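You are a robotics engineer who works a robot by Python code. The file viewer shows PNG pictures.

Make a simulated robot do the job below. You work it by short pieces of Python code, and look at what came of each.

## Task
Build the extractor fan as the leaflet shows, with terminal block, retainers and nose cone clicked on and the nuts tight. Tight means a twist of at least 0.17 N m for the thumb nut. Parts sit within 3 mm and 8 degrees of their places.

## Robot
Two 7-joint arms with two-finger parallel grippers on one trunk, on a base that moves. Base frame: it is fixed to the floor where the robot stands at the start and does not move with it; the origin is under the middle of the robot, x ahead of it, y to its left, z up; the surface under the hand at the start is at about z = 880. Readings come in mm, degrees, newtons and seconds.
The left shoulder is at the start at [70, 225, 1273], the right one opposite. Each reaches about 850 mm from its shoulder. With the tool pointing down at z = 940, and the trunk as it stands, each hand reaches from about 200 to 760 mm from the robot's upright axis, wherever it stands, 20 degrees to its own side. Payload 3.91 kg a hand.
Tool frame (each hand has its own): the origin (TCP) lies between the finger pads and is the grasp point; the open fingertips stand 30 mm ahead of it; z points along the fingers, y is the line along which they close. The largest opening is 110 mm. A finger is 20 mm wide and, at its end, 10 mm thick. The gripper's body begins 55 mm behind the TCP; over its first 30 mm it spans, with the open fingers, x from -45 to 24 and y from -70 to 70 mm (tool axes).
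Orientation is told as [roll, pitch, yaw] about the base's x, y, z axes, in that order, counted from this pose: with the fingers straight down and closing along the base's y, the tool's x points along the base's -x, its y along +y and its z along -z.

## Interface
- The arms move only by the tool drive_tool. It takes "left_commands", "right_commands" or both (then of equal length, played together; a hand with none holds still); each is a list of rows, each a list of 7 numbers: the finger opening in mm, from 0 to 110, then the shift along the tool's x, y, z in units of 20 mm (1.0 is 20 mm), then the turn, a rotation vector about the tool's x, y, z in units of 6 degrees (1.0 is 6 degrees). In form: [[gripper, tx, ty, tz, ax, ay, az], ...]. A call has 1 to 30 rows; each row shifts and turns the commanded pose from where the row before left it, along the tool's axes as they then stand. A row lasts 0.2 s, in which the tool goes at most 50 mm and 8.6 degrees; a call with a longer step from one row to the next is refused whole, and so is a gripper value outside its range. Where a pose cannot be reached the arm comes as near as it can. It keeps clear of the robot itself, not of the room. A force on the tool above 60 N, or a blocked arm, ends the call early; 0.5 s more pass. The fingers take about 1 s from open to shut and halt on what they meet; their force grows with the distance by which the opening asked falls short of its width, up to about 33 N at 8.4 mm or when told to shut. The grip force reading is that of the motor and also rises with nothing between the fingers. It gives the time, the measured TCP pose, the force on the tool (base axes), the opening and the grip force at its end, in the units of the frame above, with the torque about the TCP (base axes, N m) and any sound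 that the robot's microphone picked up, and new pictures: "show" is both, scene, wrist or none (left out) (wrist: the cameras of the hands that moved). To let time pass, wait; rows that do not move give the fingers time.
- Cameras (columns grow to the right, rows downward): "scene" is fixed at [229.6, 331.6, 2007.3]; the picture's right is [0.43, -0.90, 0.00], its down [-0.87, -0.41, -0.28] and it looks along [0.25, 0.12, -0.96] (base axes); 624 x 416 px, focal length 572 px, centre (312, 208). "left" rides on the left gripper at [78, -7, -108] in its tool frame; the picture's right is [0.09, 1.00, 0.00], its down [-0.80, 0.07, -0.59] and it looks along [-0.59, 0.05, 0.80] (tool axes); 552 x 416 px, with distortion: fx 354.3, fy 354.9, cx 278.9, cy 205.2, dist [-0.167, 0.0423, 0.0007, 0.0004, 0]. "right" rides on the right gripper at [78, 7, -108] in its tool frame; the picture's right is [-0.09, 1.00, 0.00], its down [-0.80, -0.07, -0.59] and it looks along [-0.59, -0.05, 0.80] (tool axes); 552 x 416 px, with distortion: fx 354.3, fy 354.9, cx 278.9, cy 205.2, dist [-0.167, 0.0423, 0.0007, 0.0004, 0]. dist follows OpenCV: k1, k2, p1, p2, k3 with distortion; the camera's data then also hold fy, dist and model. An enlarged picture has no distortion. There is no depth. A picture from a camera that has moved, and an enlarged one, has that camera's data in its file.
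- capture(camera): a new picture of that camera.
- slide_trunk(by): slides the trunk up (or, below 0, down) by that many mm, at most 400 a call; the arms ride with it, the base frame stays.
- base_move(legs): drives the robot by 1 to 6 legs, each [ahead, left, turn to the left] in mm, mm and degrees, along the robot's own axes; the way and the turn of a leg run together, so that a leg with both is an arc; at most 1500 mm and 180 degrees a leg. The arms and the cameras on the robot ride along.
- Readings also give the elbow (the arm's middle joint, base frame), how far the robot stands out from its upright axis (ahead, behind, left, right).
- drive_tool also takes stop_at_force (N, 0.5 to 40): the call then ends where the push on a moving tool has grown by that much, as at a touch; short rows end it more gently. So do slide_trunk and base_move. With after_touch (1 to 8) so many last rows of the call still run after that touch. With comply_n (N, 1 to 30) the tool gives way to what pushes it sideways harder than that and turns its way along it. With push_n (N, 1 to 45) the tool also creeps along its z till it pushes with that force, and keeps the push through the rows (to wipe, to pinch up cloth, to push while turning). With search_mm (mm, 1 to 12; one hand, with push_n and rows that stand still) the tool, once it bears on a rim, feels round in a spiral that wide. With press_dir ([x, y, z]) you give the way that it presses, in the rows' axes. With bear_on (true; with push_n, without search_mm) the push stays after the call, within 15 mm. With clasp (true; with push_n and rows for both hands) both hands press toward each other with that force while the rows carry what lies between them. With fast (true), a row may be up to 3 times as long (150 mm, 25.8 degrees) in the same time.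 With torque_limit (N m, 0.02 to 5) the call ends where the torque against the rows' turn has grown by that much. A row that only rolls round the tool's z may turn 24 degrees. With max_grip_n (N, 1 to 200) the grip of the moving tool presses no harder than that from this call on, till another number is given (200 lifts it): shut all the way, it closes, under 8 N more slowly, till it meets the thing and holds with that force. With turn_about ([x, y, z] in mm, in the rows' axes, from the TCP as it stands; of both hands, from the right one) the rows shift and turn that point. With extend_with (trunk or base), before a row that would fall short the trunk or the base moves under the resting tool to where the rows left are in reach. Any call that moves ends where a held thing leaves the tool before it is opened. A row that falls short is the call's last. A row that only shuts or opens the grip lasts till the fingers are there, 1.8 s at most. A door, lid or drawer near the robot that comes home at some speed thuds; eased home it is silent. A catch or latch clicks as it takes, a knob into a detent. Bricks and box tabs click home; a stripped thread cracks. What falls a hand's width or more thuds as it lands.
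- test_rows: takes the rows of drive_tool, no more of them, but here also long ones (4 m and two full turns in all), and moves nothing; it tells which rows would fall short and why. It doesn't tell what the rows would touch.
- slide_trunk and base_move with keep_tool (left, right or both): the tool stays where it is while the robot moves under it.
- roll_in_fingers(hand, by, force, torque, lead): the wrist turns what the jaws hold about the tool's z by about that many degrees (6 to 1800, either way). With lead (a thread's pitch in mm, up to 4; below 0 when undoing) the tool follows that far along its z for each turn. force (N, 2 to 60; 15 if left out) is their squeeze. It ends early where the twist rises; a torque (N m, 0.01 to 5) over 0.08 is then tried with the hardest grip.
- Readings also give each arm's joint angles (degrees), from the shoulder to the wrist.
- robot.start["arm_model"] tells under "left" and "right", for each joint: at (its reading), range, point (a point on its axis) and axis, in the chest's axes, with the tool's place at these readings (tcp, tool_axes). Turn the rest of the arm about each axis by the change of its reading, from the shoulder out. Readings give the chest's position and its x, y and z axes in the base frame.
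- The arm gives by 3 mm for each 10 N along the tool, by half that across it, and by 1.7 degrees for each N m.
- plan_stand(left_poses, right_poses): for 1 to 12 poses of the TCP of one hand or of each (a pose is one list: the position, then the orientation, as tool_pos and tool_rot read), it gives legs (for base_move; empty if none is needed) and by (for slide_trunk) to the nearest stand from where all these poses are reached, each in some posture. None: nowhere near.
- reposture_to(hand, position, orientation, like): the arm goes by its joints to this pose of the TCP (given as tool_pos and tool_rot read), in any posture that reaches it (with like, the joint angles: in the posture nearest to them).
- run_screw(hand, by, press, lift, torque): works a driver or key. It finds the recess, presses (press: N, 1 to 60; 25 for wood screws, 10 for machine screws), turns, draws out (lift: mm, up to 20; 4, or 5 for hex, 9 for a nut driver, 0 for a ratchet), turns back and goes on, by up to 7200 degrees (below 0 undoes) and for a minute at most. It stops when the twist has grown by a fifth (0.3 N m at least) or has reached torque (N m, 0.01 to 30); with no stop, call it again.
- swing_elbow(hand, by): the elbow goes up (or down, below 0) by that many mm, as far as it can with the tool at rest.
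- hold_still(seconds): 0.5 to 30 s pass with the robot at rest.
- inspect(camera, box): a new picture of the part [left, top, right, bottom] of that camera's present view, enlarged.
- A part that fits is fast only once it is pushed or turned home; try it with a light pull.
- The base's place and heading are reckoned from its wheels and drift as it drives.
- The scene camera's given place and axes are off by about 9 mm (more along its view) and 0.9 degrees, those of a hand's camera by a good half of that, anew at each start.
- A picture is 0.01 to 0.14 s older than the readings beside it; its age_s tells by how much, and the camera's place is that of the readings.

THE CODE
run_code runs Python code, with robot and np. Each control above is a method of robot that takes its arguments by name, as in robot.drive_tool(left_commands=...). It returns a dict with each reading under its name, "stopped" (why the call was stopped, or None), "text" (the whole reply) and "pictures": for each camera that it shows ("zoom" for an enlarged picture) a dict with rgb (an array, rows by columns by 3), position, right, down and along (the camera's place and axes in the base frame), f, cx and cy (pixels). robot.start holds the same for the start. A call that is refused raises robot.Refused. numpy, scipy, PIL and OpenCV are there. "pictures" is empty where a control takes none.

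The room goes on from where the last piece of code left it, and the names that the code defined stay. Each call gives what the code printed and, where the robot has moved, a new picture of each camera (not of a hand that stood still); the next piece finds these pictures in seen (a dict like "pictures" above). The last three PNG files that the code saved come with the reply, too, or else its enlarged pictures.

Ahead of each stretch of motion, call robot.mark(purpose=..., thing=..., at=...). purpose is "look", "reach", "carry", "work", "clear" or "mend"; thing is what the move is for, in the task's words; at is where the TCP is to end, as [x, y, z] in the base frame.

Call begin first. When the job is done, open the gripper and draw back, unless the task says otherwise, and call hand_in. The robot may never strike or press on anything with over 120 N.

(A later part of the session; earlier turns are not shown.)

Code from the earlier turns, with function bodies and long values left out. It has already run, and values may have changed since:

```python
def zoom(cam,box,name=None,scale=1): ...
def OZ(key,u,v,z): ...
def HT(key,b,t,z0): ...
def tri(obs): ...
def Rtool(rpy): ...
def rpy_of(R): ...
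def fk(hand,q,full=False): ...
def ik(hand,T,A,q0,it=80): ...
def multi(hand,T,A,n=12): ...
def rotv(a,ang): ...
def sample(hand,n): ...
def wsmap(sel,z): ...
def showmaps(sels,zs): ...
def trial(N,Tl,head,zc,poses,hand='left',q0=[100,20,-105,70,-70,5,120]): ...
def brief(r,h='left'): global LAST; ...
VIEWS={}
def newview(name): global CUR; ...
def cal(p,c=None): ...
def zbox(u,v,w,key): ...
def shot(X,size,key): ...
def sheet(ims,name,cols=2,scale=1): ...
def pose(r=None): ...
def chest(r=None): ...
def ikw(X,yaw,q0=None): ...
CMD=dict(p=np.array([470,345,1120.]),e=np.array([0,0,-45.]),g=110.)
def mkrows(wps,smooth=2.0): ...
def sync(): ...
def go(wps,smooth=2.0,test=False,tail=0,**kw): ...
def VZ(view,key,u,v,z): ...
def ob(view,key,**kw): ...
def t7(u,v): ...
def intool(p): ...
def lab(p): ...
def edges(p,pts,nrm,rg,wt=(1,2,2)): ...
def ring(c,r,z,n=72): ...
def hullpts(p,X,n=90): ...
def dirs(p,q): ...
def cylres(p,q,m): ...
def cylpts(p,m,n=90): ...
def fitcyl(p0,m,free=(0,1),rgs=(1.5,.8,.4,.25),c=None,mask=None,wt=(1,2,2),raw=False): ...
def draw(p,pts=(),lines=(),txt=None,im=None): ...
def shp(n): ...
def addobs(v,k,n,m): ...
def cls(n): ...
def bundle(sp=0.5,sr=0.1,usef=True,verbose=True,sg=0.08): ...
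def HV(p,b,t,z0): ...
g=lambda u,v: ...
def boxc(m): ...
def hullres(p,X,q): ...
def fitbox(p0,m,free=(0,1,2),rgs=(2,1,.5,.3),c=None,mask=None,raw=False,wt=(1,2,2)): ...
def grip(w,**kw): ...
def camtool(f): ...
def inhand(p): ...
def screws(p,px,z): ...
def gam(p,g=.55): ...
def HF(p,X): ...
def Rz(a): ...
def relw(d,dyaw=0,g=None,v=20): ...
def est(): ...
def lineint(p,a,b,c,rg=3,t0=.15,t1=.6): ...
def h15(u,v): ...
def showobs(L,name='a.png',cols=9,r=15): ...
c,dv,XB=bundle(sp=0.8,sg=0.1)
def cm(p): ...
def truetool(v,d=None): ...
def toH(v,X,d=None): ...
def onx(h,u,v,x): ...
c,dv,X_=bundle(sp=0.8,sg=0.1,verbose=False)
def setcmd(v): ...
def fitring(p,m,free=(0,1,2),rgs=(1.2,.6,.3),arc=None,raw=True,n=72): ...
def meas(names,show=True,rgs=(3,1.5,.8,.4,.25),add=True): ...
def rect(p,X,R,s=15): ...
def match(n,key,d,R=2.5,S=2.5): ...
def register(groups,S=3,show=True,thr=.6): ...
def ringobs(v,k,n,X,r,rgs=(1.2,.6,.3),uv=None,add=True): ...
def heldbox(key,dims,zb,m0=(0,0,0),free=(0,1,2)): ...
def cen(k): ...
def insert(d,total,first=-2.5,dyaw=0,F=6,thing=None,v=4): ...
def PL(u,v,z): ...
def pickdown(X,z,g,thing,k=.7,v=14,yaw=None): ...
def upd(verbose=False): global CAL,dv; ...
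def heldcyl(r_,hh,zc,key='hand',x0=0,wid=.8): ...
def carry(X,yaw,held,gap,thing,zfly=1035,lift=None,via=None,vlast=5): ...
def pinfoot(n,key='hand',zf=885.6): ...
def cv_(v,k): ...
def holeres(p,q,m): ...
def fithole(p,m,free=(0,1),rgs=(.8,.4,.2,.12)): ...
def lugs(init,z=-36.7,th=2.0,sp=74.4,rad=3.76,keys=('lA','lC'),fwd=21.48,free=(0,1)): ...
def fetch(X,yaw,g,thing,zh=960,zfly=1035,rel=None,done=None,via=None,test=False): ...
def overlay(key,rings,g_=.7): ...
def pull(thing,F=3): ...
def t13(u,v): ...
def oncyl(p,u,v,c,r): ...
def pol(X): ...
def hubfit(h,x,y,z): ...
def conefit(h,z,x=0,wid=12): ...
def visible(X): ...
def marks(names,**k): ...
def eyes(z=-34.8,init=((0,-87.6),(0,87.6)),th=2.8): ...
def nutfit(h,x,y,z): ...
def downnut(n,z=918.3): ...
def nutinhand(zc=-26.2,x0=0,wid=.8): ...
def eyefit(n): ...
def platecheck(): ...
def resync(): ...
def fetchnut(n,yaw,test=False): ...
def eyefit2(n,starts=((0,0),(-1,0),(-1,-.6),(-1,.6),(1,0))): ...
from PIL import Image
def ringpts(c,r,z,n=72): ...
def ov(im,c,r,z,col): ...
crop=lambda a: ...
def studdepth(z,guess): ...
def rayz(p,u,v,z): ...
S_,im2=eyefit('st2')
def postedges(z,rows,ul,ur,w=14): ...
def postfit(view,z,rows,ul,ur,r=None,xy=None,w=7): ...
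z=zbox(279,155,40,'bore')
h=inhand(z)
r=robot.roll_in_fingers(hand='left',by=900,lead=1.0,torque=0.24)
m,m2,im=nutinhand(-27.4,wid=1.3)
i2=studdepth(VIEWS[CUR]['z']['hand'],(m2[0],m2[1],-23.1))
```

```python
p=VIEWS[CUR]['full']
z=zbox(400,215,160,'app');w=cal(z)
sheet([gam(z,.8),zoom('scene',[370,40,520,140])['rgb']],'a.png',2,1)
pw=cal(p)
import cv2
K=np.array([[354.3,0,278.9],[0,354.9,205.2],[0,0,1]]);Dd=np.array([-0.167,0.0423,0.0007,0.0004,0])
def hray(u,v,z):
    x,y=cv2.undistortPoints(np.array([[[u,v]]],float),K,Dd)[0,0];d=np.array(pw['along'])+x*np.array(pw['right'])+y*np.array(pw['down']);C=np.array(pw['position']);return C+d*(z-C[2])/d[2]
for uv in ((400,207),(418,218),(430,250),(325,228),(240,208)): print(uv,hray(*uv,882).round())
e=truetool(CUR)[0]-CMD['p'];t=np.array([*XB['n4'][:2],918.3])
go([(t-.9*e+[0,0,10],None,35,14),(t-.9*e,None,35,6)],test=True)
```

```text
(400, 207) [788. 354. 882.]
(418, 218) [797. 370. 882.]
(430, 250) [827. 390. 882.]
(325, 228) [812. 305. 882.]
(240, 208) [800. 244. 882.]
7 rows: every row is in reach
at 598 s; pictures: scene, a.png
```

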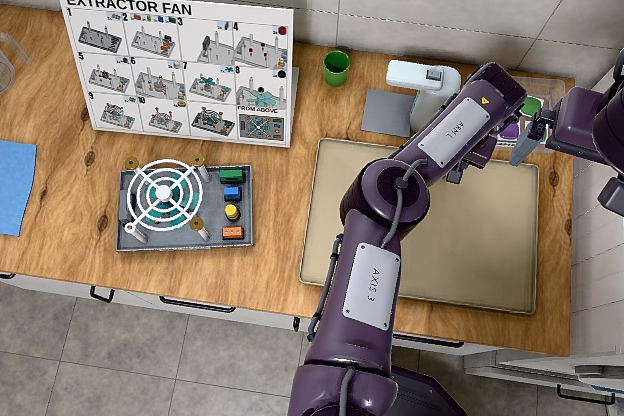

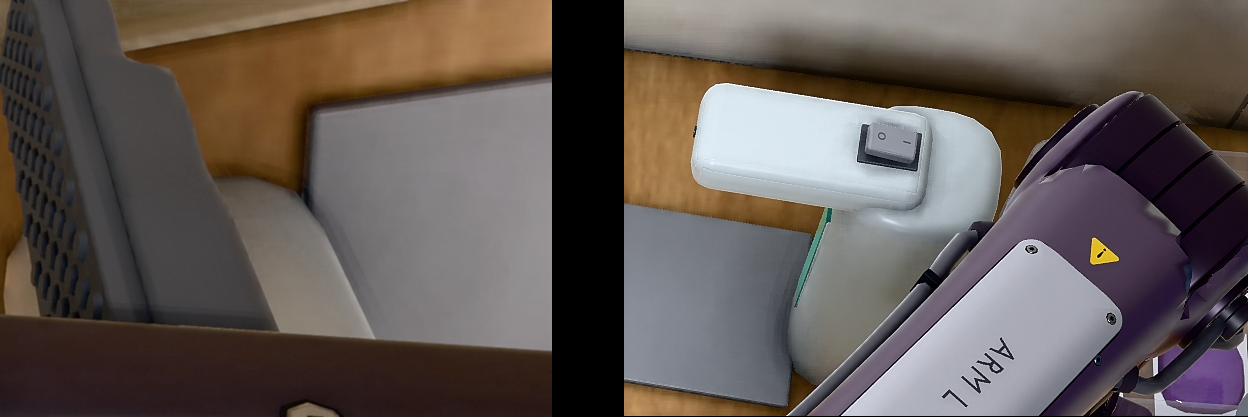

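```python
robot.mark(purpose='reach',thing='thumb nut',at=t.tolist())
go([(t-.92*e+[0,0,10],None,35,14),(t-.92*e,None,35,6)],stop_at_force=8)
f=newview('v92')
m,m2,im=nutinhand(wid=1.3);sheet([im],'a.png',1,1)
```

```text
t 601.5 stop: None | pos [722.5, 267.3, 918.1] rot [-0.3, -0.3, 0.2] F [0.3, -0.2, 0.6] M [0.0, -0.03, 0.0] w 35.8 g 0.1 q [71.7, 2.5, -104.7, 24.1, -66.3, 6.0, 107.8] chest [139.9, 46.4, 1394.7]
   >> left joints allow a turn about the tool's z of: [310.0, -80.0]
   meas-cmd [ 1.2 -0.6  4.2]
held [ -1.18   0.25  12.5  -30.08 -22.32] (np.float64(0.78), 0.029) by size [ -1.19   0.24 -26.17]
nut [ -1.04   0.22   3.98 -21.9 ] (0.9, 0.01)
at 601 s; pictures: scene, left, a.png
```

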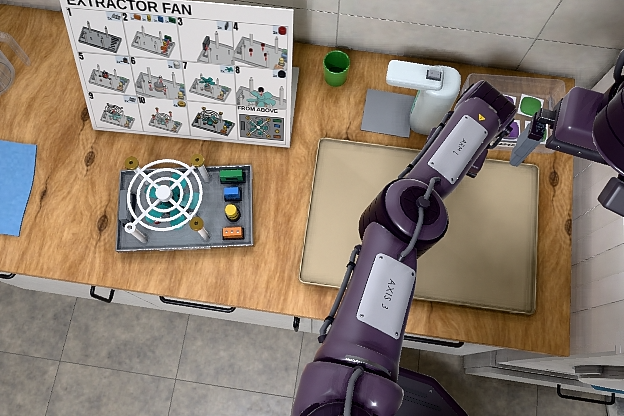

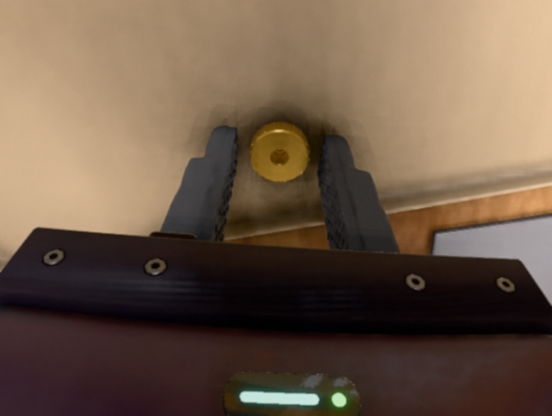

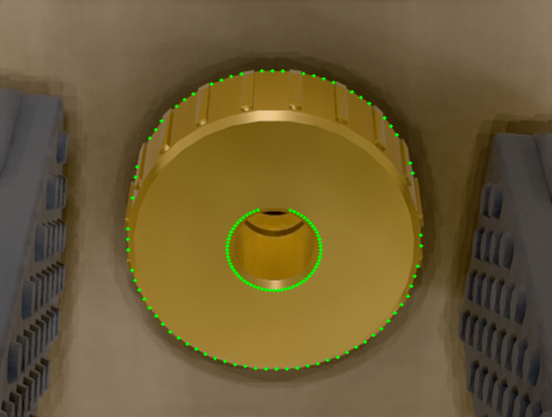

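```python
robot.mark(purpose='reach',thing='thumb nut',at=[721.8,267,918])
r=robot.drive_tool(left_commands=[[35,1.1/20,0,0,0,0,0],[0,0,0,0,0,0,0]]);brief(r)
CMD['p']=CMD['p']+np.array([-1.1,0,0]);CMD['g']=0
f=newview('v93')
m,m2,im=nutinhand(-26.4,wid=1.0)
ZC=-26.4;HELD=np.array([(m[0]+m2[0])/2,0,ZC-8]);print(HELD)
sheet([im],'a.png',1,1)
assert 21.5<LAST['left_grip_width']<25 and abs(HELD[0])<1.3 and LAST['left_grasp_force']>25
carry(XB['st4'],75,HELD,4.5,'thumb nut',zfly=1055)
f=newview('v94')
print([k for k in XB if visible(XB[k])])
upd()
m,m2,im=nutinhand(ZC)
S_,im2=eyefit('st4')
sheet([im,im2]+eyefit2('st4',starts=((-1,0),(1,0))),'a.png',2,1)
```

```text
t 602.3 stop: None | pos [721.0, 265.4, 918.3] rot [-0.4, -0.2, 0.2] F [-0.1, 0.0, 0.0] M [0.03, 0.01, 0.01] w 23.1 g 32.7 q [71.8, 3.8, -103.9, 26.4, -66.4, 4.9, 108.5] chest [140.0, 46.2, 1394.7]
   >> left joints allow a turn about the tool's z of: [310.0, -80.0]
held [ 1.370e+00 -2.000e-02  1.250e+01 -3.028e+01 -2.252e+01] (np.float64(0.63), 0.036) by size [ 1.330e+00 -2.000e-02 -2.633e+01]
nut [  1.51  -0.04   3.98 -22.1 ] (0.92, 0.012)
[  1.43731753   0.         -34.4       ]
Traceback (most recent call last):
  File "code165", line 8, in <module>
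    assert 21.5<LAST['left_grip_width']<25 and abs(HELD[0])<1.3 and LAST['left_grasp_force']>25
           ^^^^^^^^^^^^^^^^^^^^^^^^^^^^^^^^^^^^^^^^^^^^^^^^^^^^^^^^^^^^^^^^^^^^^^^^^^^^^^^^^^^^
AssertionError
at 602 s; pictures: scene, left, a.png
```

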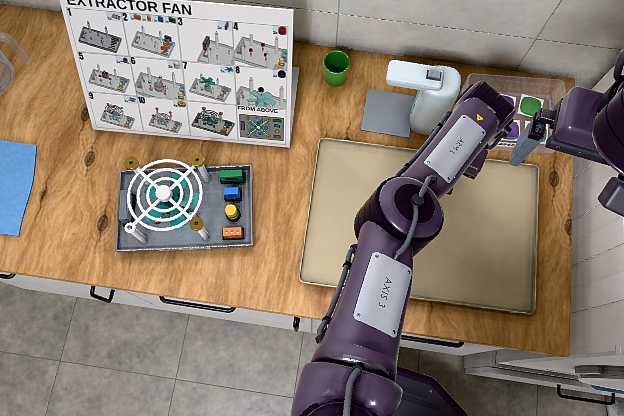

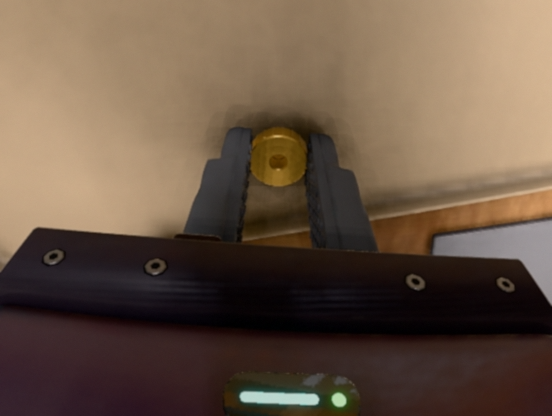

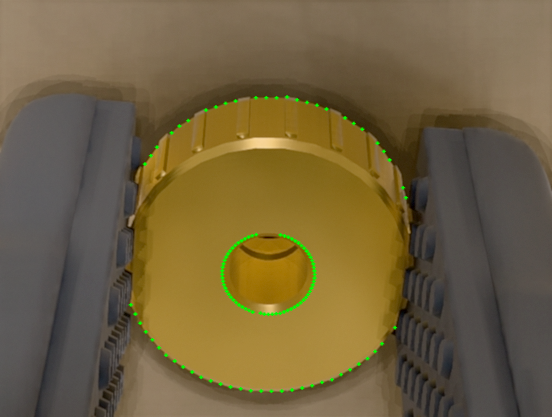

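```python
carry(XB['st4'],75,HELD,4.5,'thumb nut',zfly=1055)
f=newview('v94')
print([k for k in XB if visible(XB[k])])
upd()
m,m2,im=nutinhand(ZC,x0=1.4)
S_,im2=eyefit('st4')
sheet([im,im2]+eyefit2('st4',starts=((-1,0),(1,0))),'a.png',2,1)
```

```text
t 607.5 stop: None | pos [336.8, 746.7, 1029.0] rot [0.0, 0.3, 74.8] F [-0.2, 0.5, -1.1] M [0.02, -0.03, 0.0] w 23.1 g 32.9 q [70.5, 96.4, -91.7, 73.0, -70.3, 8.2, 135.3] chest [136.2, 48.8, 1383.9]
   >> left joints allow a turn about the tool's z of: [310.0, -30.0]
   meas-cmd [ 1.3 -1.1 -1.3]
['sg1', 'st4', 'pin1', 'pin2', 'pin3', 'sk1', 'sk2']
no marks
cal [ 0.07  4.49  1.09 -0.1  -0.04 -0.07] true [ 337.5   746.63 1029.47] [1.000e-02 2.500e-01 7.483e+01] true-cmd [ 1.98 -1.21 -0.87]
held [ 1.330e+00  1.000e-02  1.250e+01 -3.028e+01 -2.252e+01] (np.float64(0.5), 0.059) by size [ 1.570e+00  2.000e-02 -2.685e+01]
nut [  1.57  -0.05   3.88 -22.1 ] (0.72, 0.05)
stud by marks [  2.25   2.22 -38.02] by eyelet [3.23 1.56] (np.float64(0.37), 0.057)
(-1, 0) [2.07 1.47] (np.float64(0.4), 0.03)
(1, 0) [3.24 1.63] (np.float64(0.4), 0.054)
at 608 s; pictures: scene, left, a.png
```

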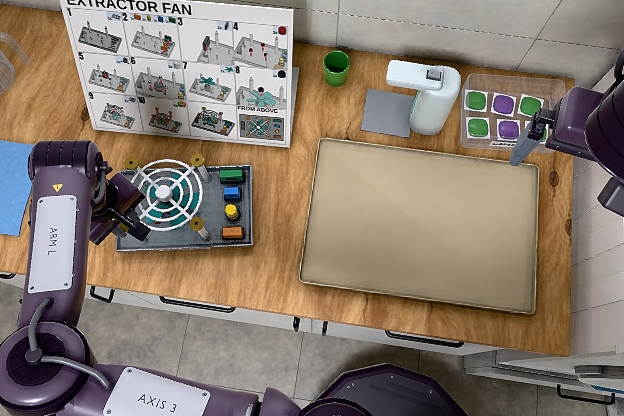

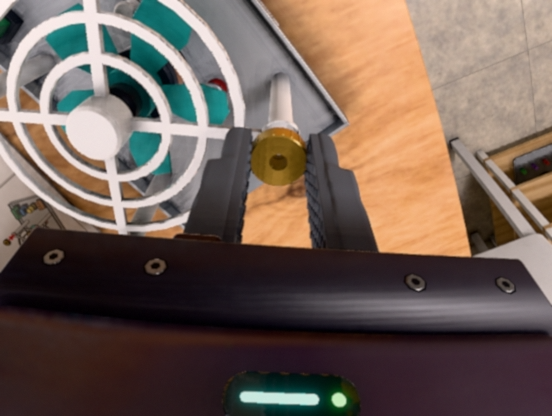

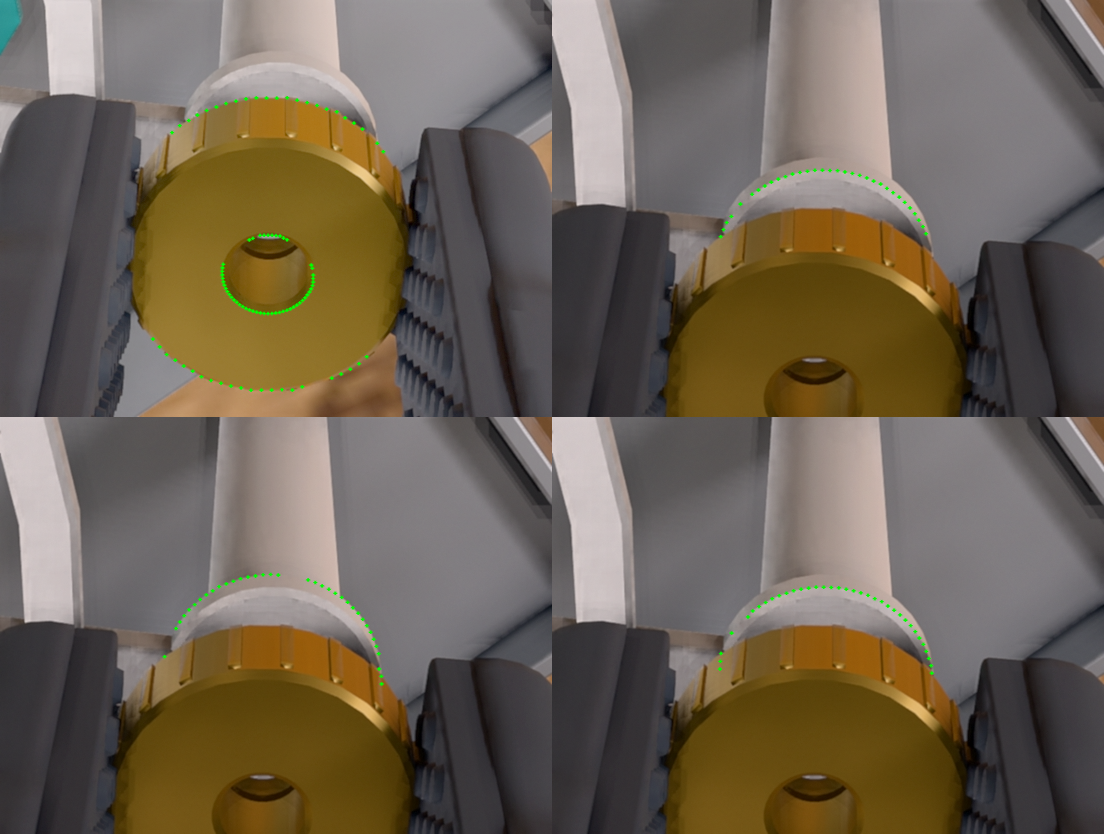

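```python
for v in VIEWS:
    if v not in dv: dv[v]=np.zeros(6)
i4=postfit('v94',VIEWS['v94']['z']['eye'],range(10,160,4),lambda v:219-v*.055,lambda v:328+v*.06,xy=(2.1,0))
sheet([i4],'a.png',1,1)
```

```text
v94 y,r [1.155 6.475]
at 608 s; pictures: a.png
```

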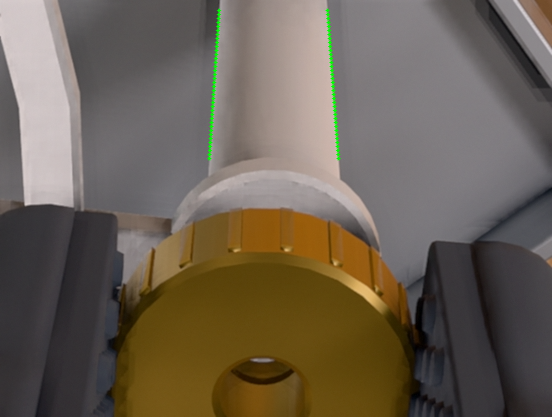

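```python
insert([0.8,1.15],-12,first=-1.0,thing='thumb nut',F=4.5,v=1.5)
f=newview('v95');upd()
m,m2,im=nutinhand(ZC,x0=1.4)
z=zbox(279,158,40,'bore');h=inhand(z)
sheet([im,gam(h,.7)],'a.png',2,1)
```

```text
t 609.8 stop: stopped in row 9 (left hand): the force on the tool changed by as much as was asked; the commanded pose now lies on the row's line, as far along as the tool got | pos [334.0, 746.8, 1020.5] rot [-0.1, 0.2, 74.8] F [0.8, 1.0, -0.9] M [-0.04, -0.08, 0.02] w 23.0 g 32.9 q [69.6, 96.2, -92.7, 72.9, -68.4, 8.8, 135.7] chest [137.0, 49.9, 1384.4]
   >> left joints allow a turn about the tool's z of: [310.0, -30.0]
   >> stopped in row 9 (left hand): the force on the tool changed by as much as was asked; the commanded pose now lies on the row's line, as far along as the tool got
no marks
cal [ 0.07  4.49  1.09 -0.1  -0.04 -0.07] true [ 335.86  746.49 1019.96] [-0.15  0.16 74.74] true-cmd [ 1.86 -0.31 -0.54]
held [  1.53  -0.04  12.5  -30.28 -22.52] (np.float64(0.47), 0.066) by size [  1.72  -0.04 -26.75]
nut [  1.79  -0.03   3.85 -22.1 ] (0.76, 0.048)
at 610 s; pictures: scene, left, a.png
```

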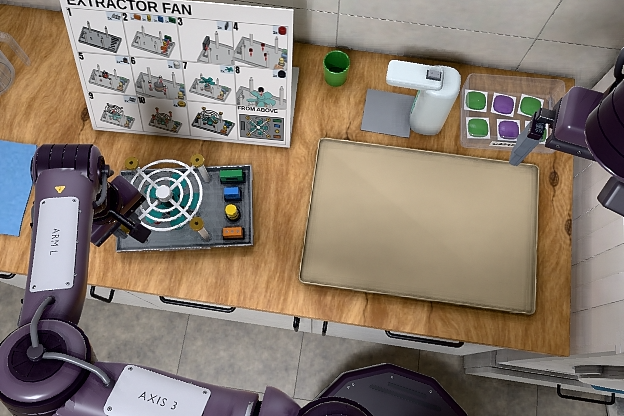

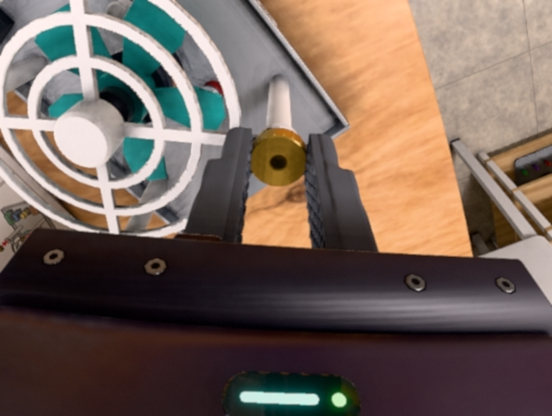

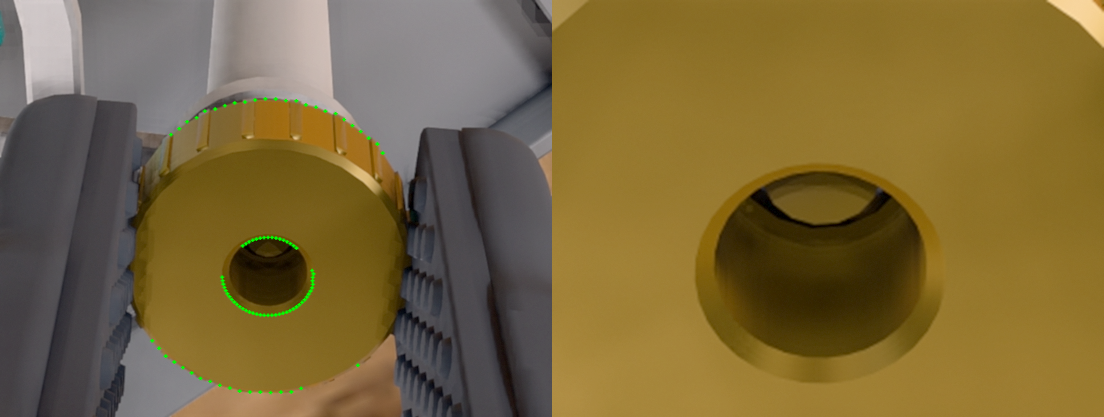

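```python
robot.mark(purpose='work',thing='thumb nut',at=[336,748.5,1019.5])
rows=[[0,0,0,0.03/20,0,0,1.4] for _ in range(15)]+[[34,0,0,0,0,0,0],[34,-1.5/20,0,0,0,0,0]]
r=robot.drive_tool(left_commands=rows,turn_about=[-1.65,0,27],torque_limit=0.2);brief(r)
f=newview('v96');upd()
m,m2,im=nutinhand(-26.6,wid=1.3)
z=zbox(279,156,40,'bore');h=inhand(z)
sheet([im,gam(h,.7)],'a.png',2,1)
```

```text
t 613.9 stop: None | pos [335.2, 748.1, 1021.5] rot [0.1, -0.5, -50.7] F [0.0, 0.6, 0.0] M [0.02, 0.0, 0.0] w 34.3 g 0.1 q [58.0, 96.1, -82.8, 72.8, -66.8, 10.5, 10.8] chest [137.2, 49.3, 1384.5]
   >> left joints allow a turn about the tool's z of: [180.0, -160.0]
no marks
cal [ 0.07  4.49  1.09 -0.1  -0.04 -0.07] true [ 336.87  748.37 1021.74] [  0.07  -0.54 -50.78] true-cmd [2.87 1.57 1.24]
held [ -1.31  -0.54  12.5  -30.48 -22.72] (np.float64(0.62), 0.079) by size [ -1.08  -0.51 -27.03]
nut [ -1.04  -0.44   3.94 -22.3 ] (0.94, 0.021)
at 614 s; pictures: scene, left, a.png
```

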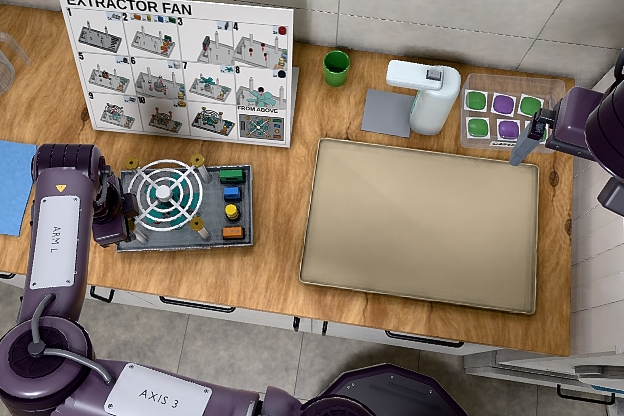

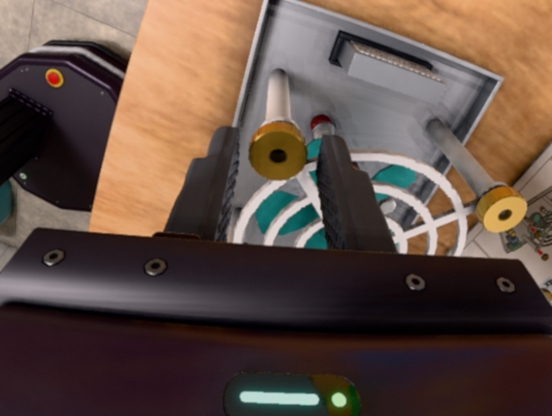

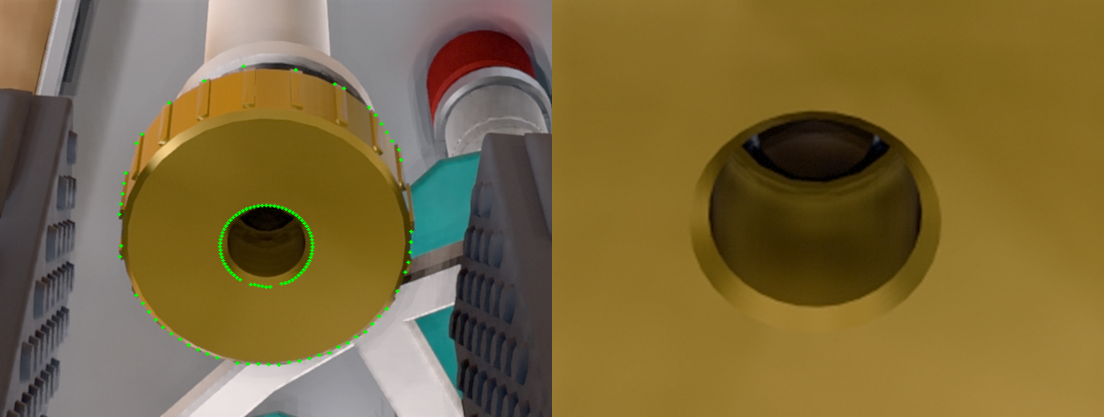

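```python
robot.mark(purpose='work',thing='thumb nut',at=[336,748.5,1017])
r=robot.roll_in_fingers(hand='left',by=1800,lead=1.0,torque=0.24);brief(r)
f=newview('v97');upd()
m,m2,im=nutinhand(-27.4,wid=1.3)
z=zbox(279,155,40,'bore');h=inhand(z)
sheet([im,gam(h,.7)],'a.png',2,1)
```

```text
t 675.4 stop: None | pos [334.6, 749.3, 1017.6] rot [1.1, 0.0, 148.9] F [-0.5, 0.7, -0.5] M [-0.02, 0.02, -0.02] w 36.7 g 0.1 q [-11.3, 104.5, -33.8, 76.1, -48.5, 24.3, -136.6] chest [136.7, 49.5, 1386.1]
   >> fingers rolled: 1060.0
   >> strokes: 7
no marks
cal [ 0.07  4.49  1.09 -0.1  -0.04 -0.07] true [ 337.83  749.23 1017.02] [9.8000e-01 8.0000e-02 1.4872e+02] true-cmd [ 3.83  2.43 -3.48]
held [  0.8    0.72  12.5  -31.28 -23.52] (np.float64(0.73), 0.048) by size [  0.69   0.71 -27.2 ]
nut [  1.03   0.8    3.89 -23.1 ] (0.69, 0.053)
at 675 s; pictures: scene, left, a.png
```

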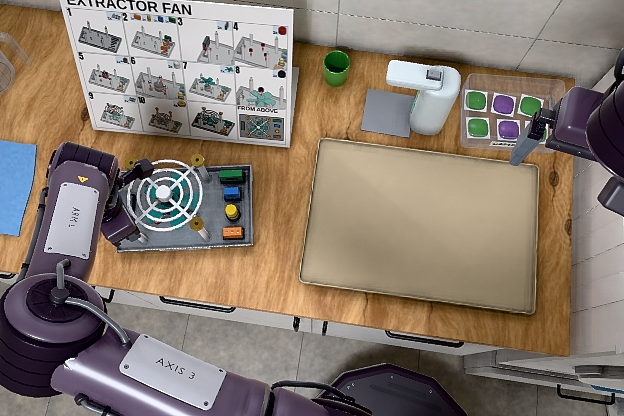

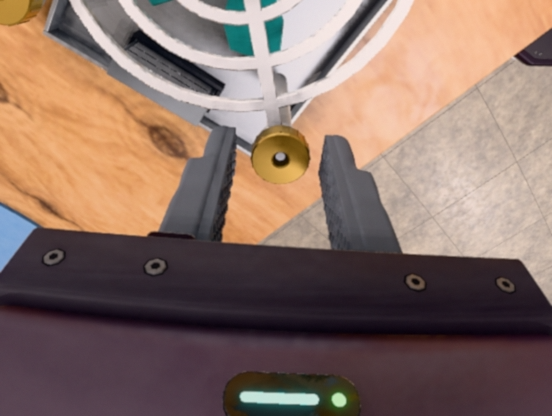

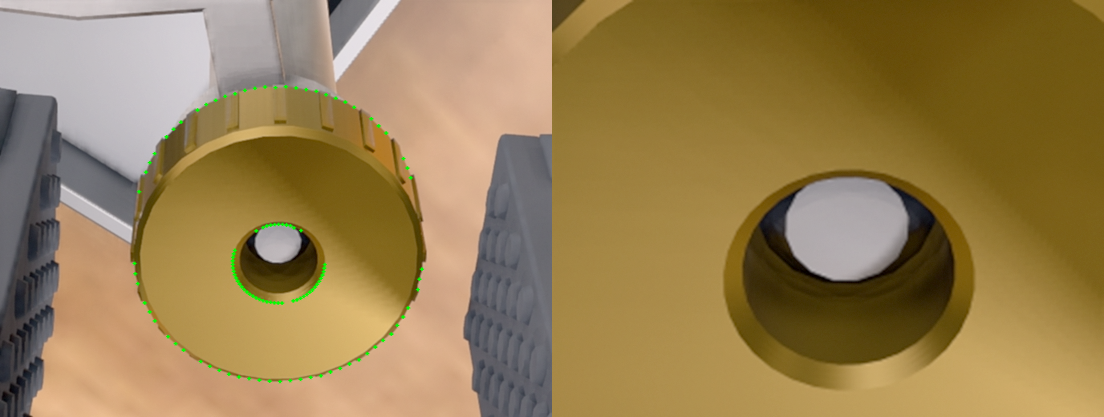

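```python
print(LAST['left_elbow'])
assert LAST['left_elbow'][2]>1100
robot.mark(purpose='work',thing='thumb nut',at=[336,748.5,1016.5])
r=robot.roll_in_fingers(hand='left',by=900,lead=1.0,torque=0.24);brief(r)
f=newview('v98');upd()
m,m2,im=nutinhand(-27.4,wid=1.3)
i2=studdepth(VIEWS[CUR]['z']['hand'],(m2[0],m2[1],-23.1))
sheet([im,i2],'a.png',2,1);print(LAST['left_elbow'])
```

```text
[163.1, 568.7, 1445.5]
t 711.0 stop: the twist at the wrist rose to the torque asked for | pos [333.9, 749.8, 1017.9] rot [0.4, 0.0, 156.8] F [0.2, 0.1, 0.0] M [-0.01, 0.01, 0.02] w 36.1 g 0.0 q [-26.4, 115.0, -36.2, 80.4, -27.2, 31.0, -113.7] chest [136.7, 49.4, 1386.1]
   >> fingers rolled: 352.0
   >> strokes: 4
   >> stopped: the twist at the wrist rose to the torque asked for
no marks
cal [ 0.07  4.49  1.09 -0.1  -0.04 -0.07] true [ 334.62  749.46 1016.92] [4.6000e-01 3.0000e-02 1.5676e+02] true-cmd [ 0.62  2.66 -3.58]
held [ -1.39   0.23  12.5  -31.28 -23.52] (np.float64(0.76), 0.076) by size [ -1.14   0.23 -27.82]
nut [ -1.29   0.17   3.95 -23.1 ] (1.0, 0.009)
nut [ -1.29   0.17   3.95 -23.1 ] (1.0, 0.009)
stud top below nut top 2.89
[203.3, 559.2, 1484.4]
at 711 s; pictures: scene, left, a.png
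```

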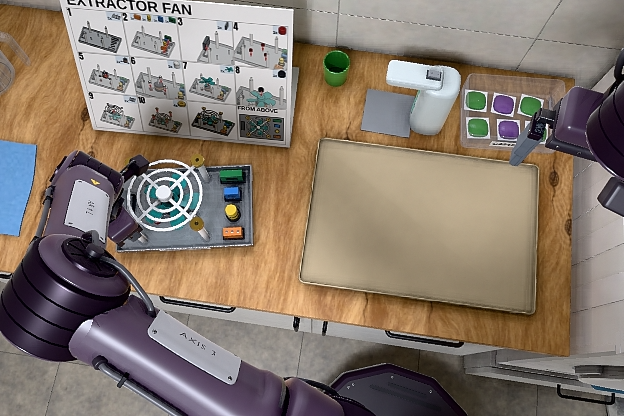

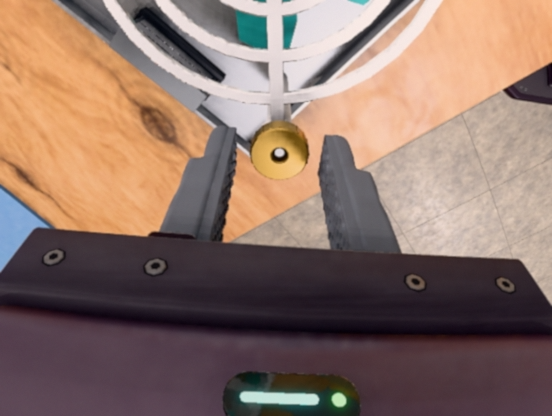

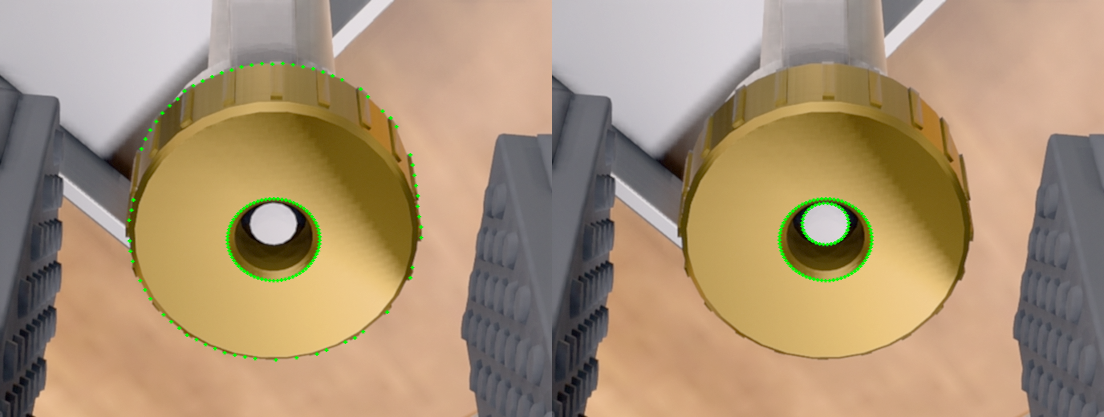

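```python
resync();o=CMD['p'].copy();print(CMD)
tgt=np.array([300,520,1130.])
wps=[([*o[:2],1065],None,40,22),(tgt,None,60)]
go(wps,smooth=2.5,test=True)
```

```text
{'p': array([ 334.25942369,  749.6273928 , 1017.41414729]), 'e': array([  0. ,   0. , 156.8]), 'g': 36.1}
10 rows: every row is in reach
at 711 s; pictures: scene
```

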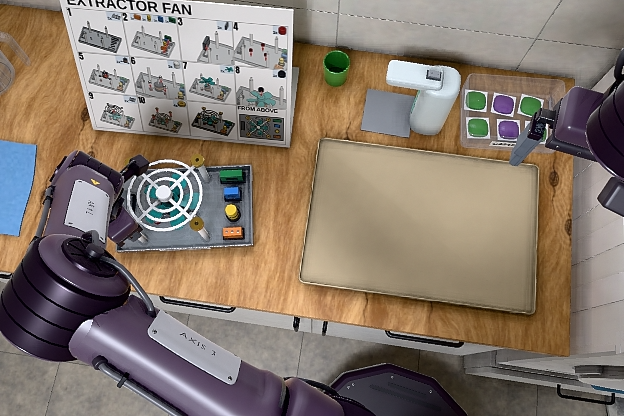

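```python
tgt=np.array([255,500,1120.])
wps=[([*o[:2],1065],None,40,22),(tgt,None,60)]
rows,S=mkrows(wps,2.5);tr=robot.test_rows(left_commands=rows)['text'];print(tr)
assert 'every row' in tr
robot.mark(purpose='clear',thing='thumb nut',at=tgt.tolist())
go(wps,smooth=2.5)
a=zoom('scene',[108,148,264,252]);platecheck()
b=zoom('scene',[225,100,300,150])
Image.fromarray(np.asarray(a['rgb'])).resize((1248,832),Image.BICUBIC).save('a.png')
Image.fromarray(np.asarray(b['rgb'])).save('b.png')
```

```text
every row is in reach
t 713.7 stop: None | pos [254.2, 499.5, 1121.6] rot [0.4, 0.1, 156.9] F [0.1, -0.9, -0.1] M [0.02, -0.01, 0.03] w 60.0 g 0.0 q [32.2, 140.5, -64.7, 143.6, -46.2, 10.6, -103.2] chest [136.2, 46.8, 1386.8]
   >> left joints allow a turn about the tool's z of: [70.0, -280.0]
   meas-cmd [-0.8 -0.5  1.6]
plate corners, shift in half-mm px: [('BR', 0, 2, 0.91), ('FR', 0, 2, 0.82), ('FL', 0, 2, 0.91), ('BL', 1, 2, 0.9)]
at 714 s; pictures: scene, left, a.png, b.png
```

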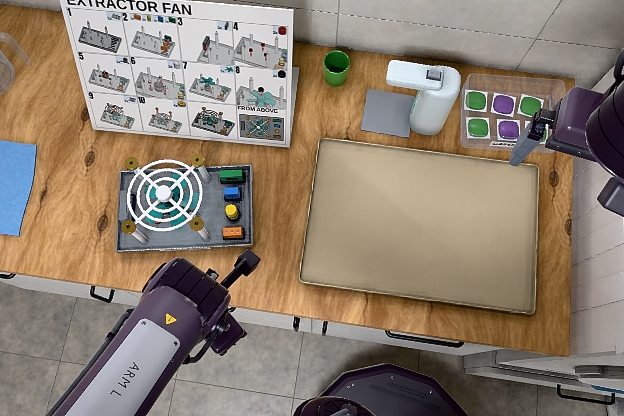

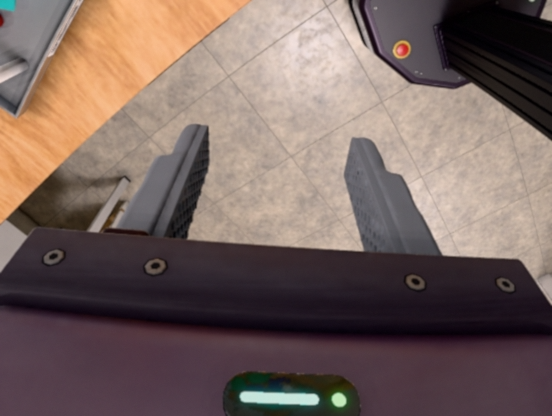

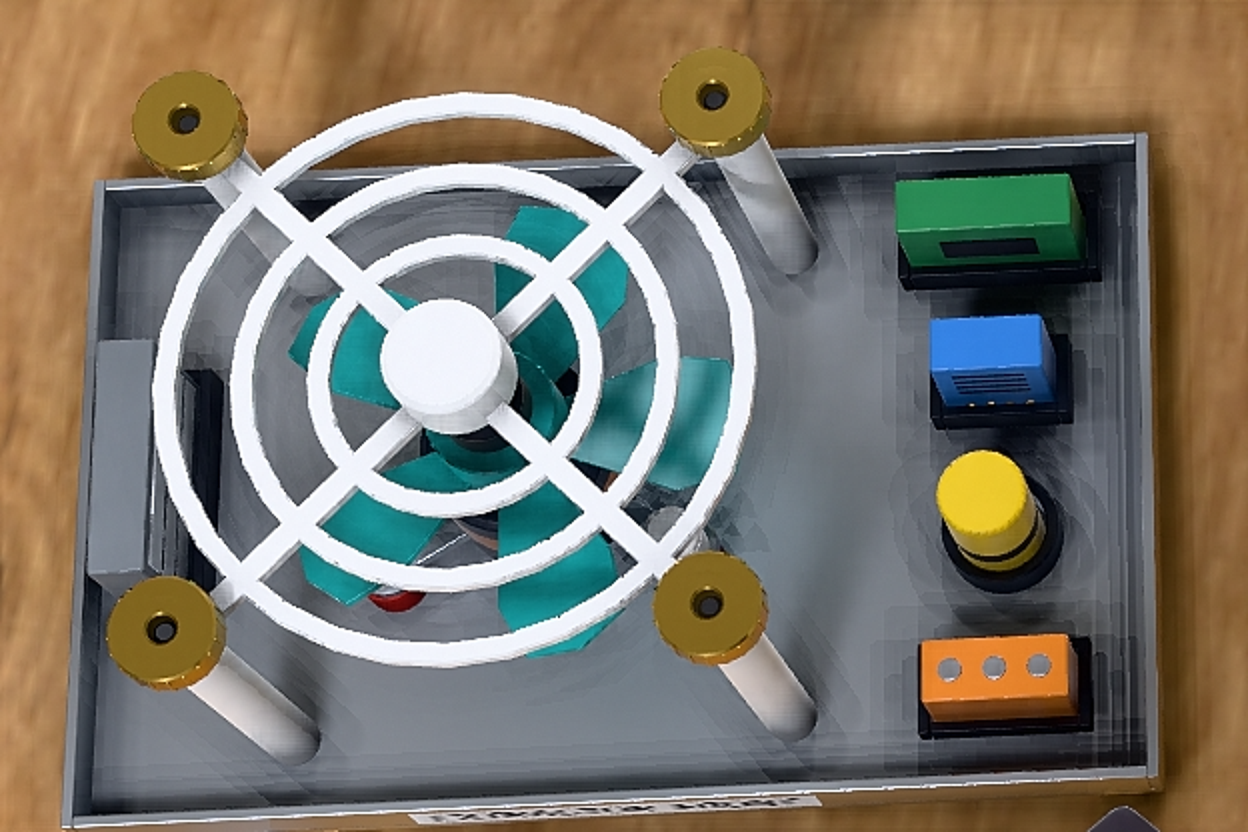

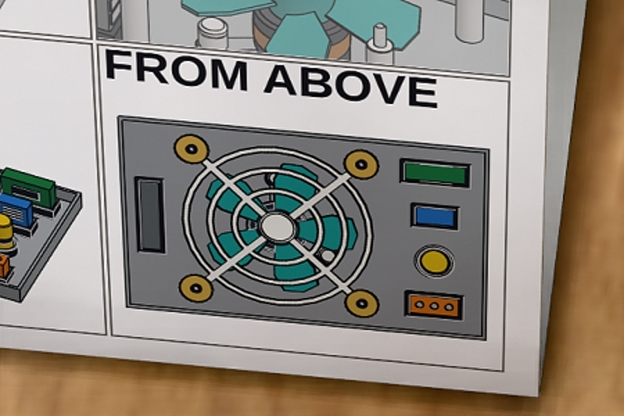

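```python
s0=np.asarray(robot.start['pictures']['scene']['rgb']);s1=np.asarray(robot.capture(camera='scene')['pictures']['scene']['rgb'])
Image.fromarray(np.hstack([s0,s1])).save('a.png')
c=zoom('scene',[60,0,300,160]);Image.fromarray(np.asarray(c['rgb'])).resize((1248,832),Image.BICUBIC).save('b.png')
```

```text
at 714 s; pictures: a.png, b.png
```

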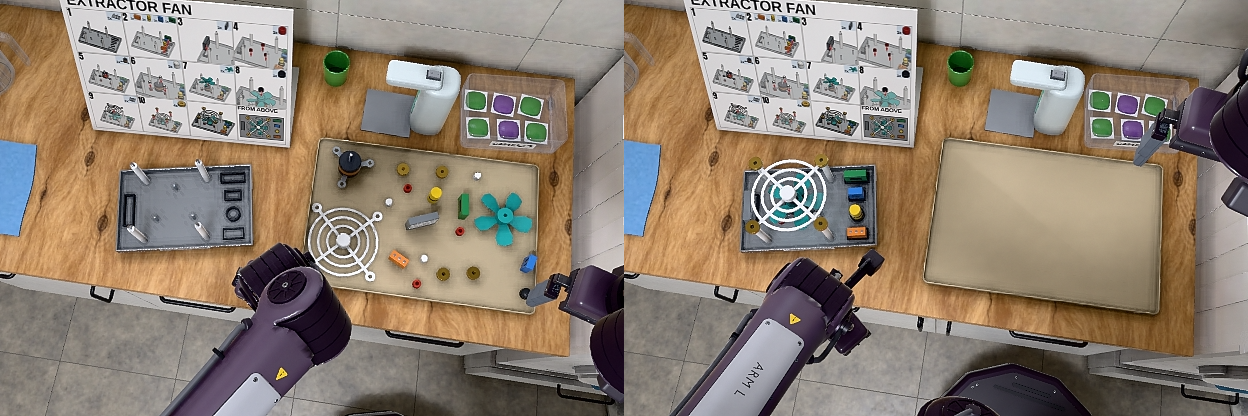

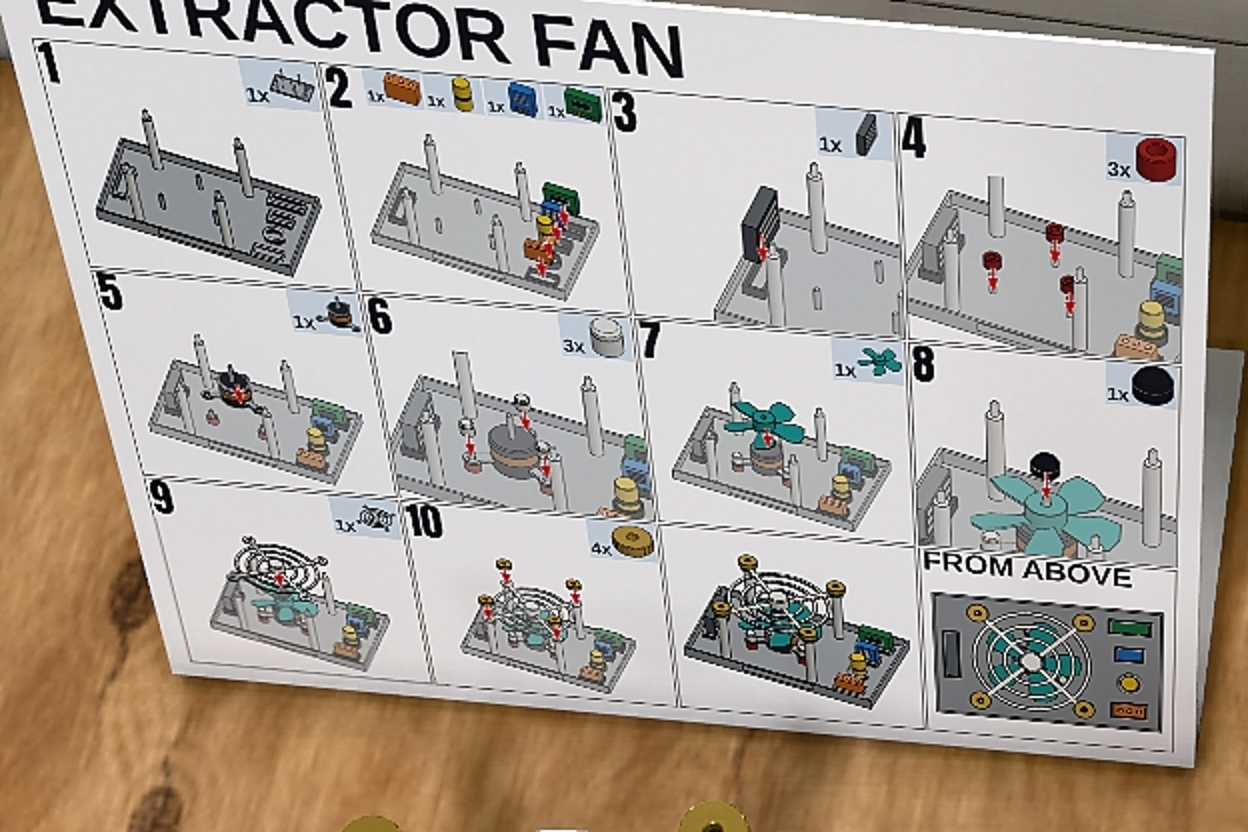

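Request:
hand_in()

```text
Handed in.
```

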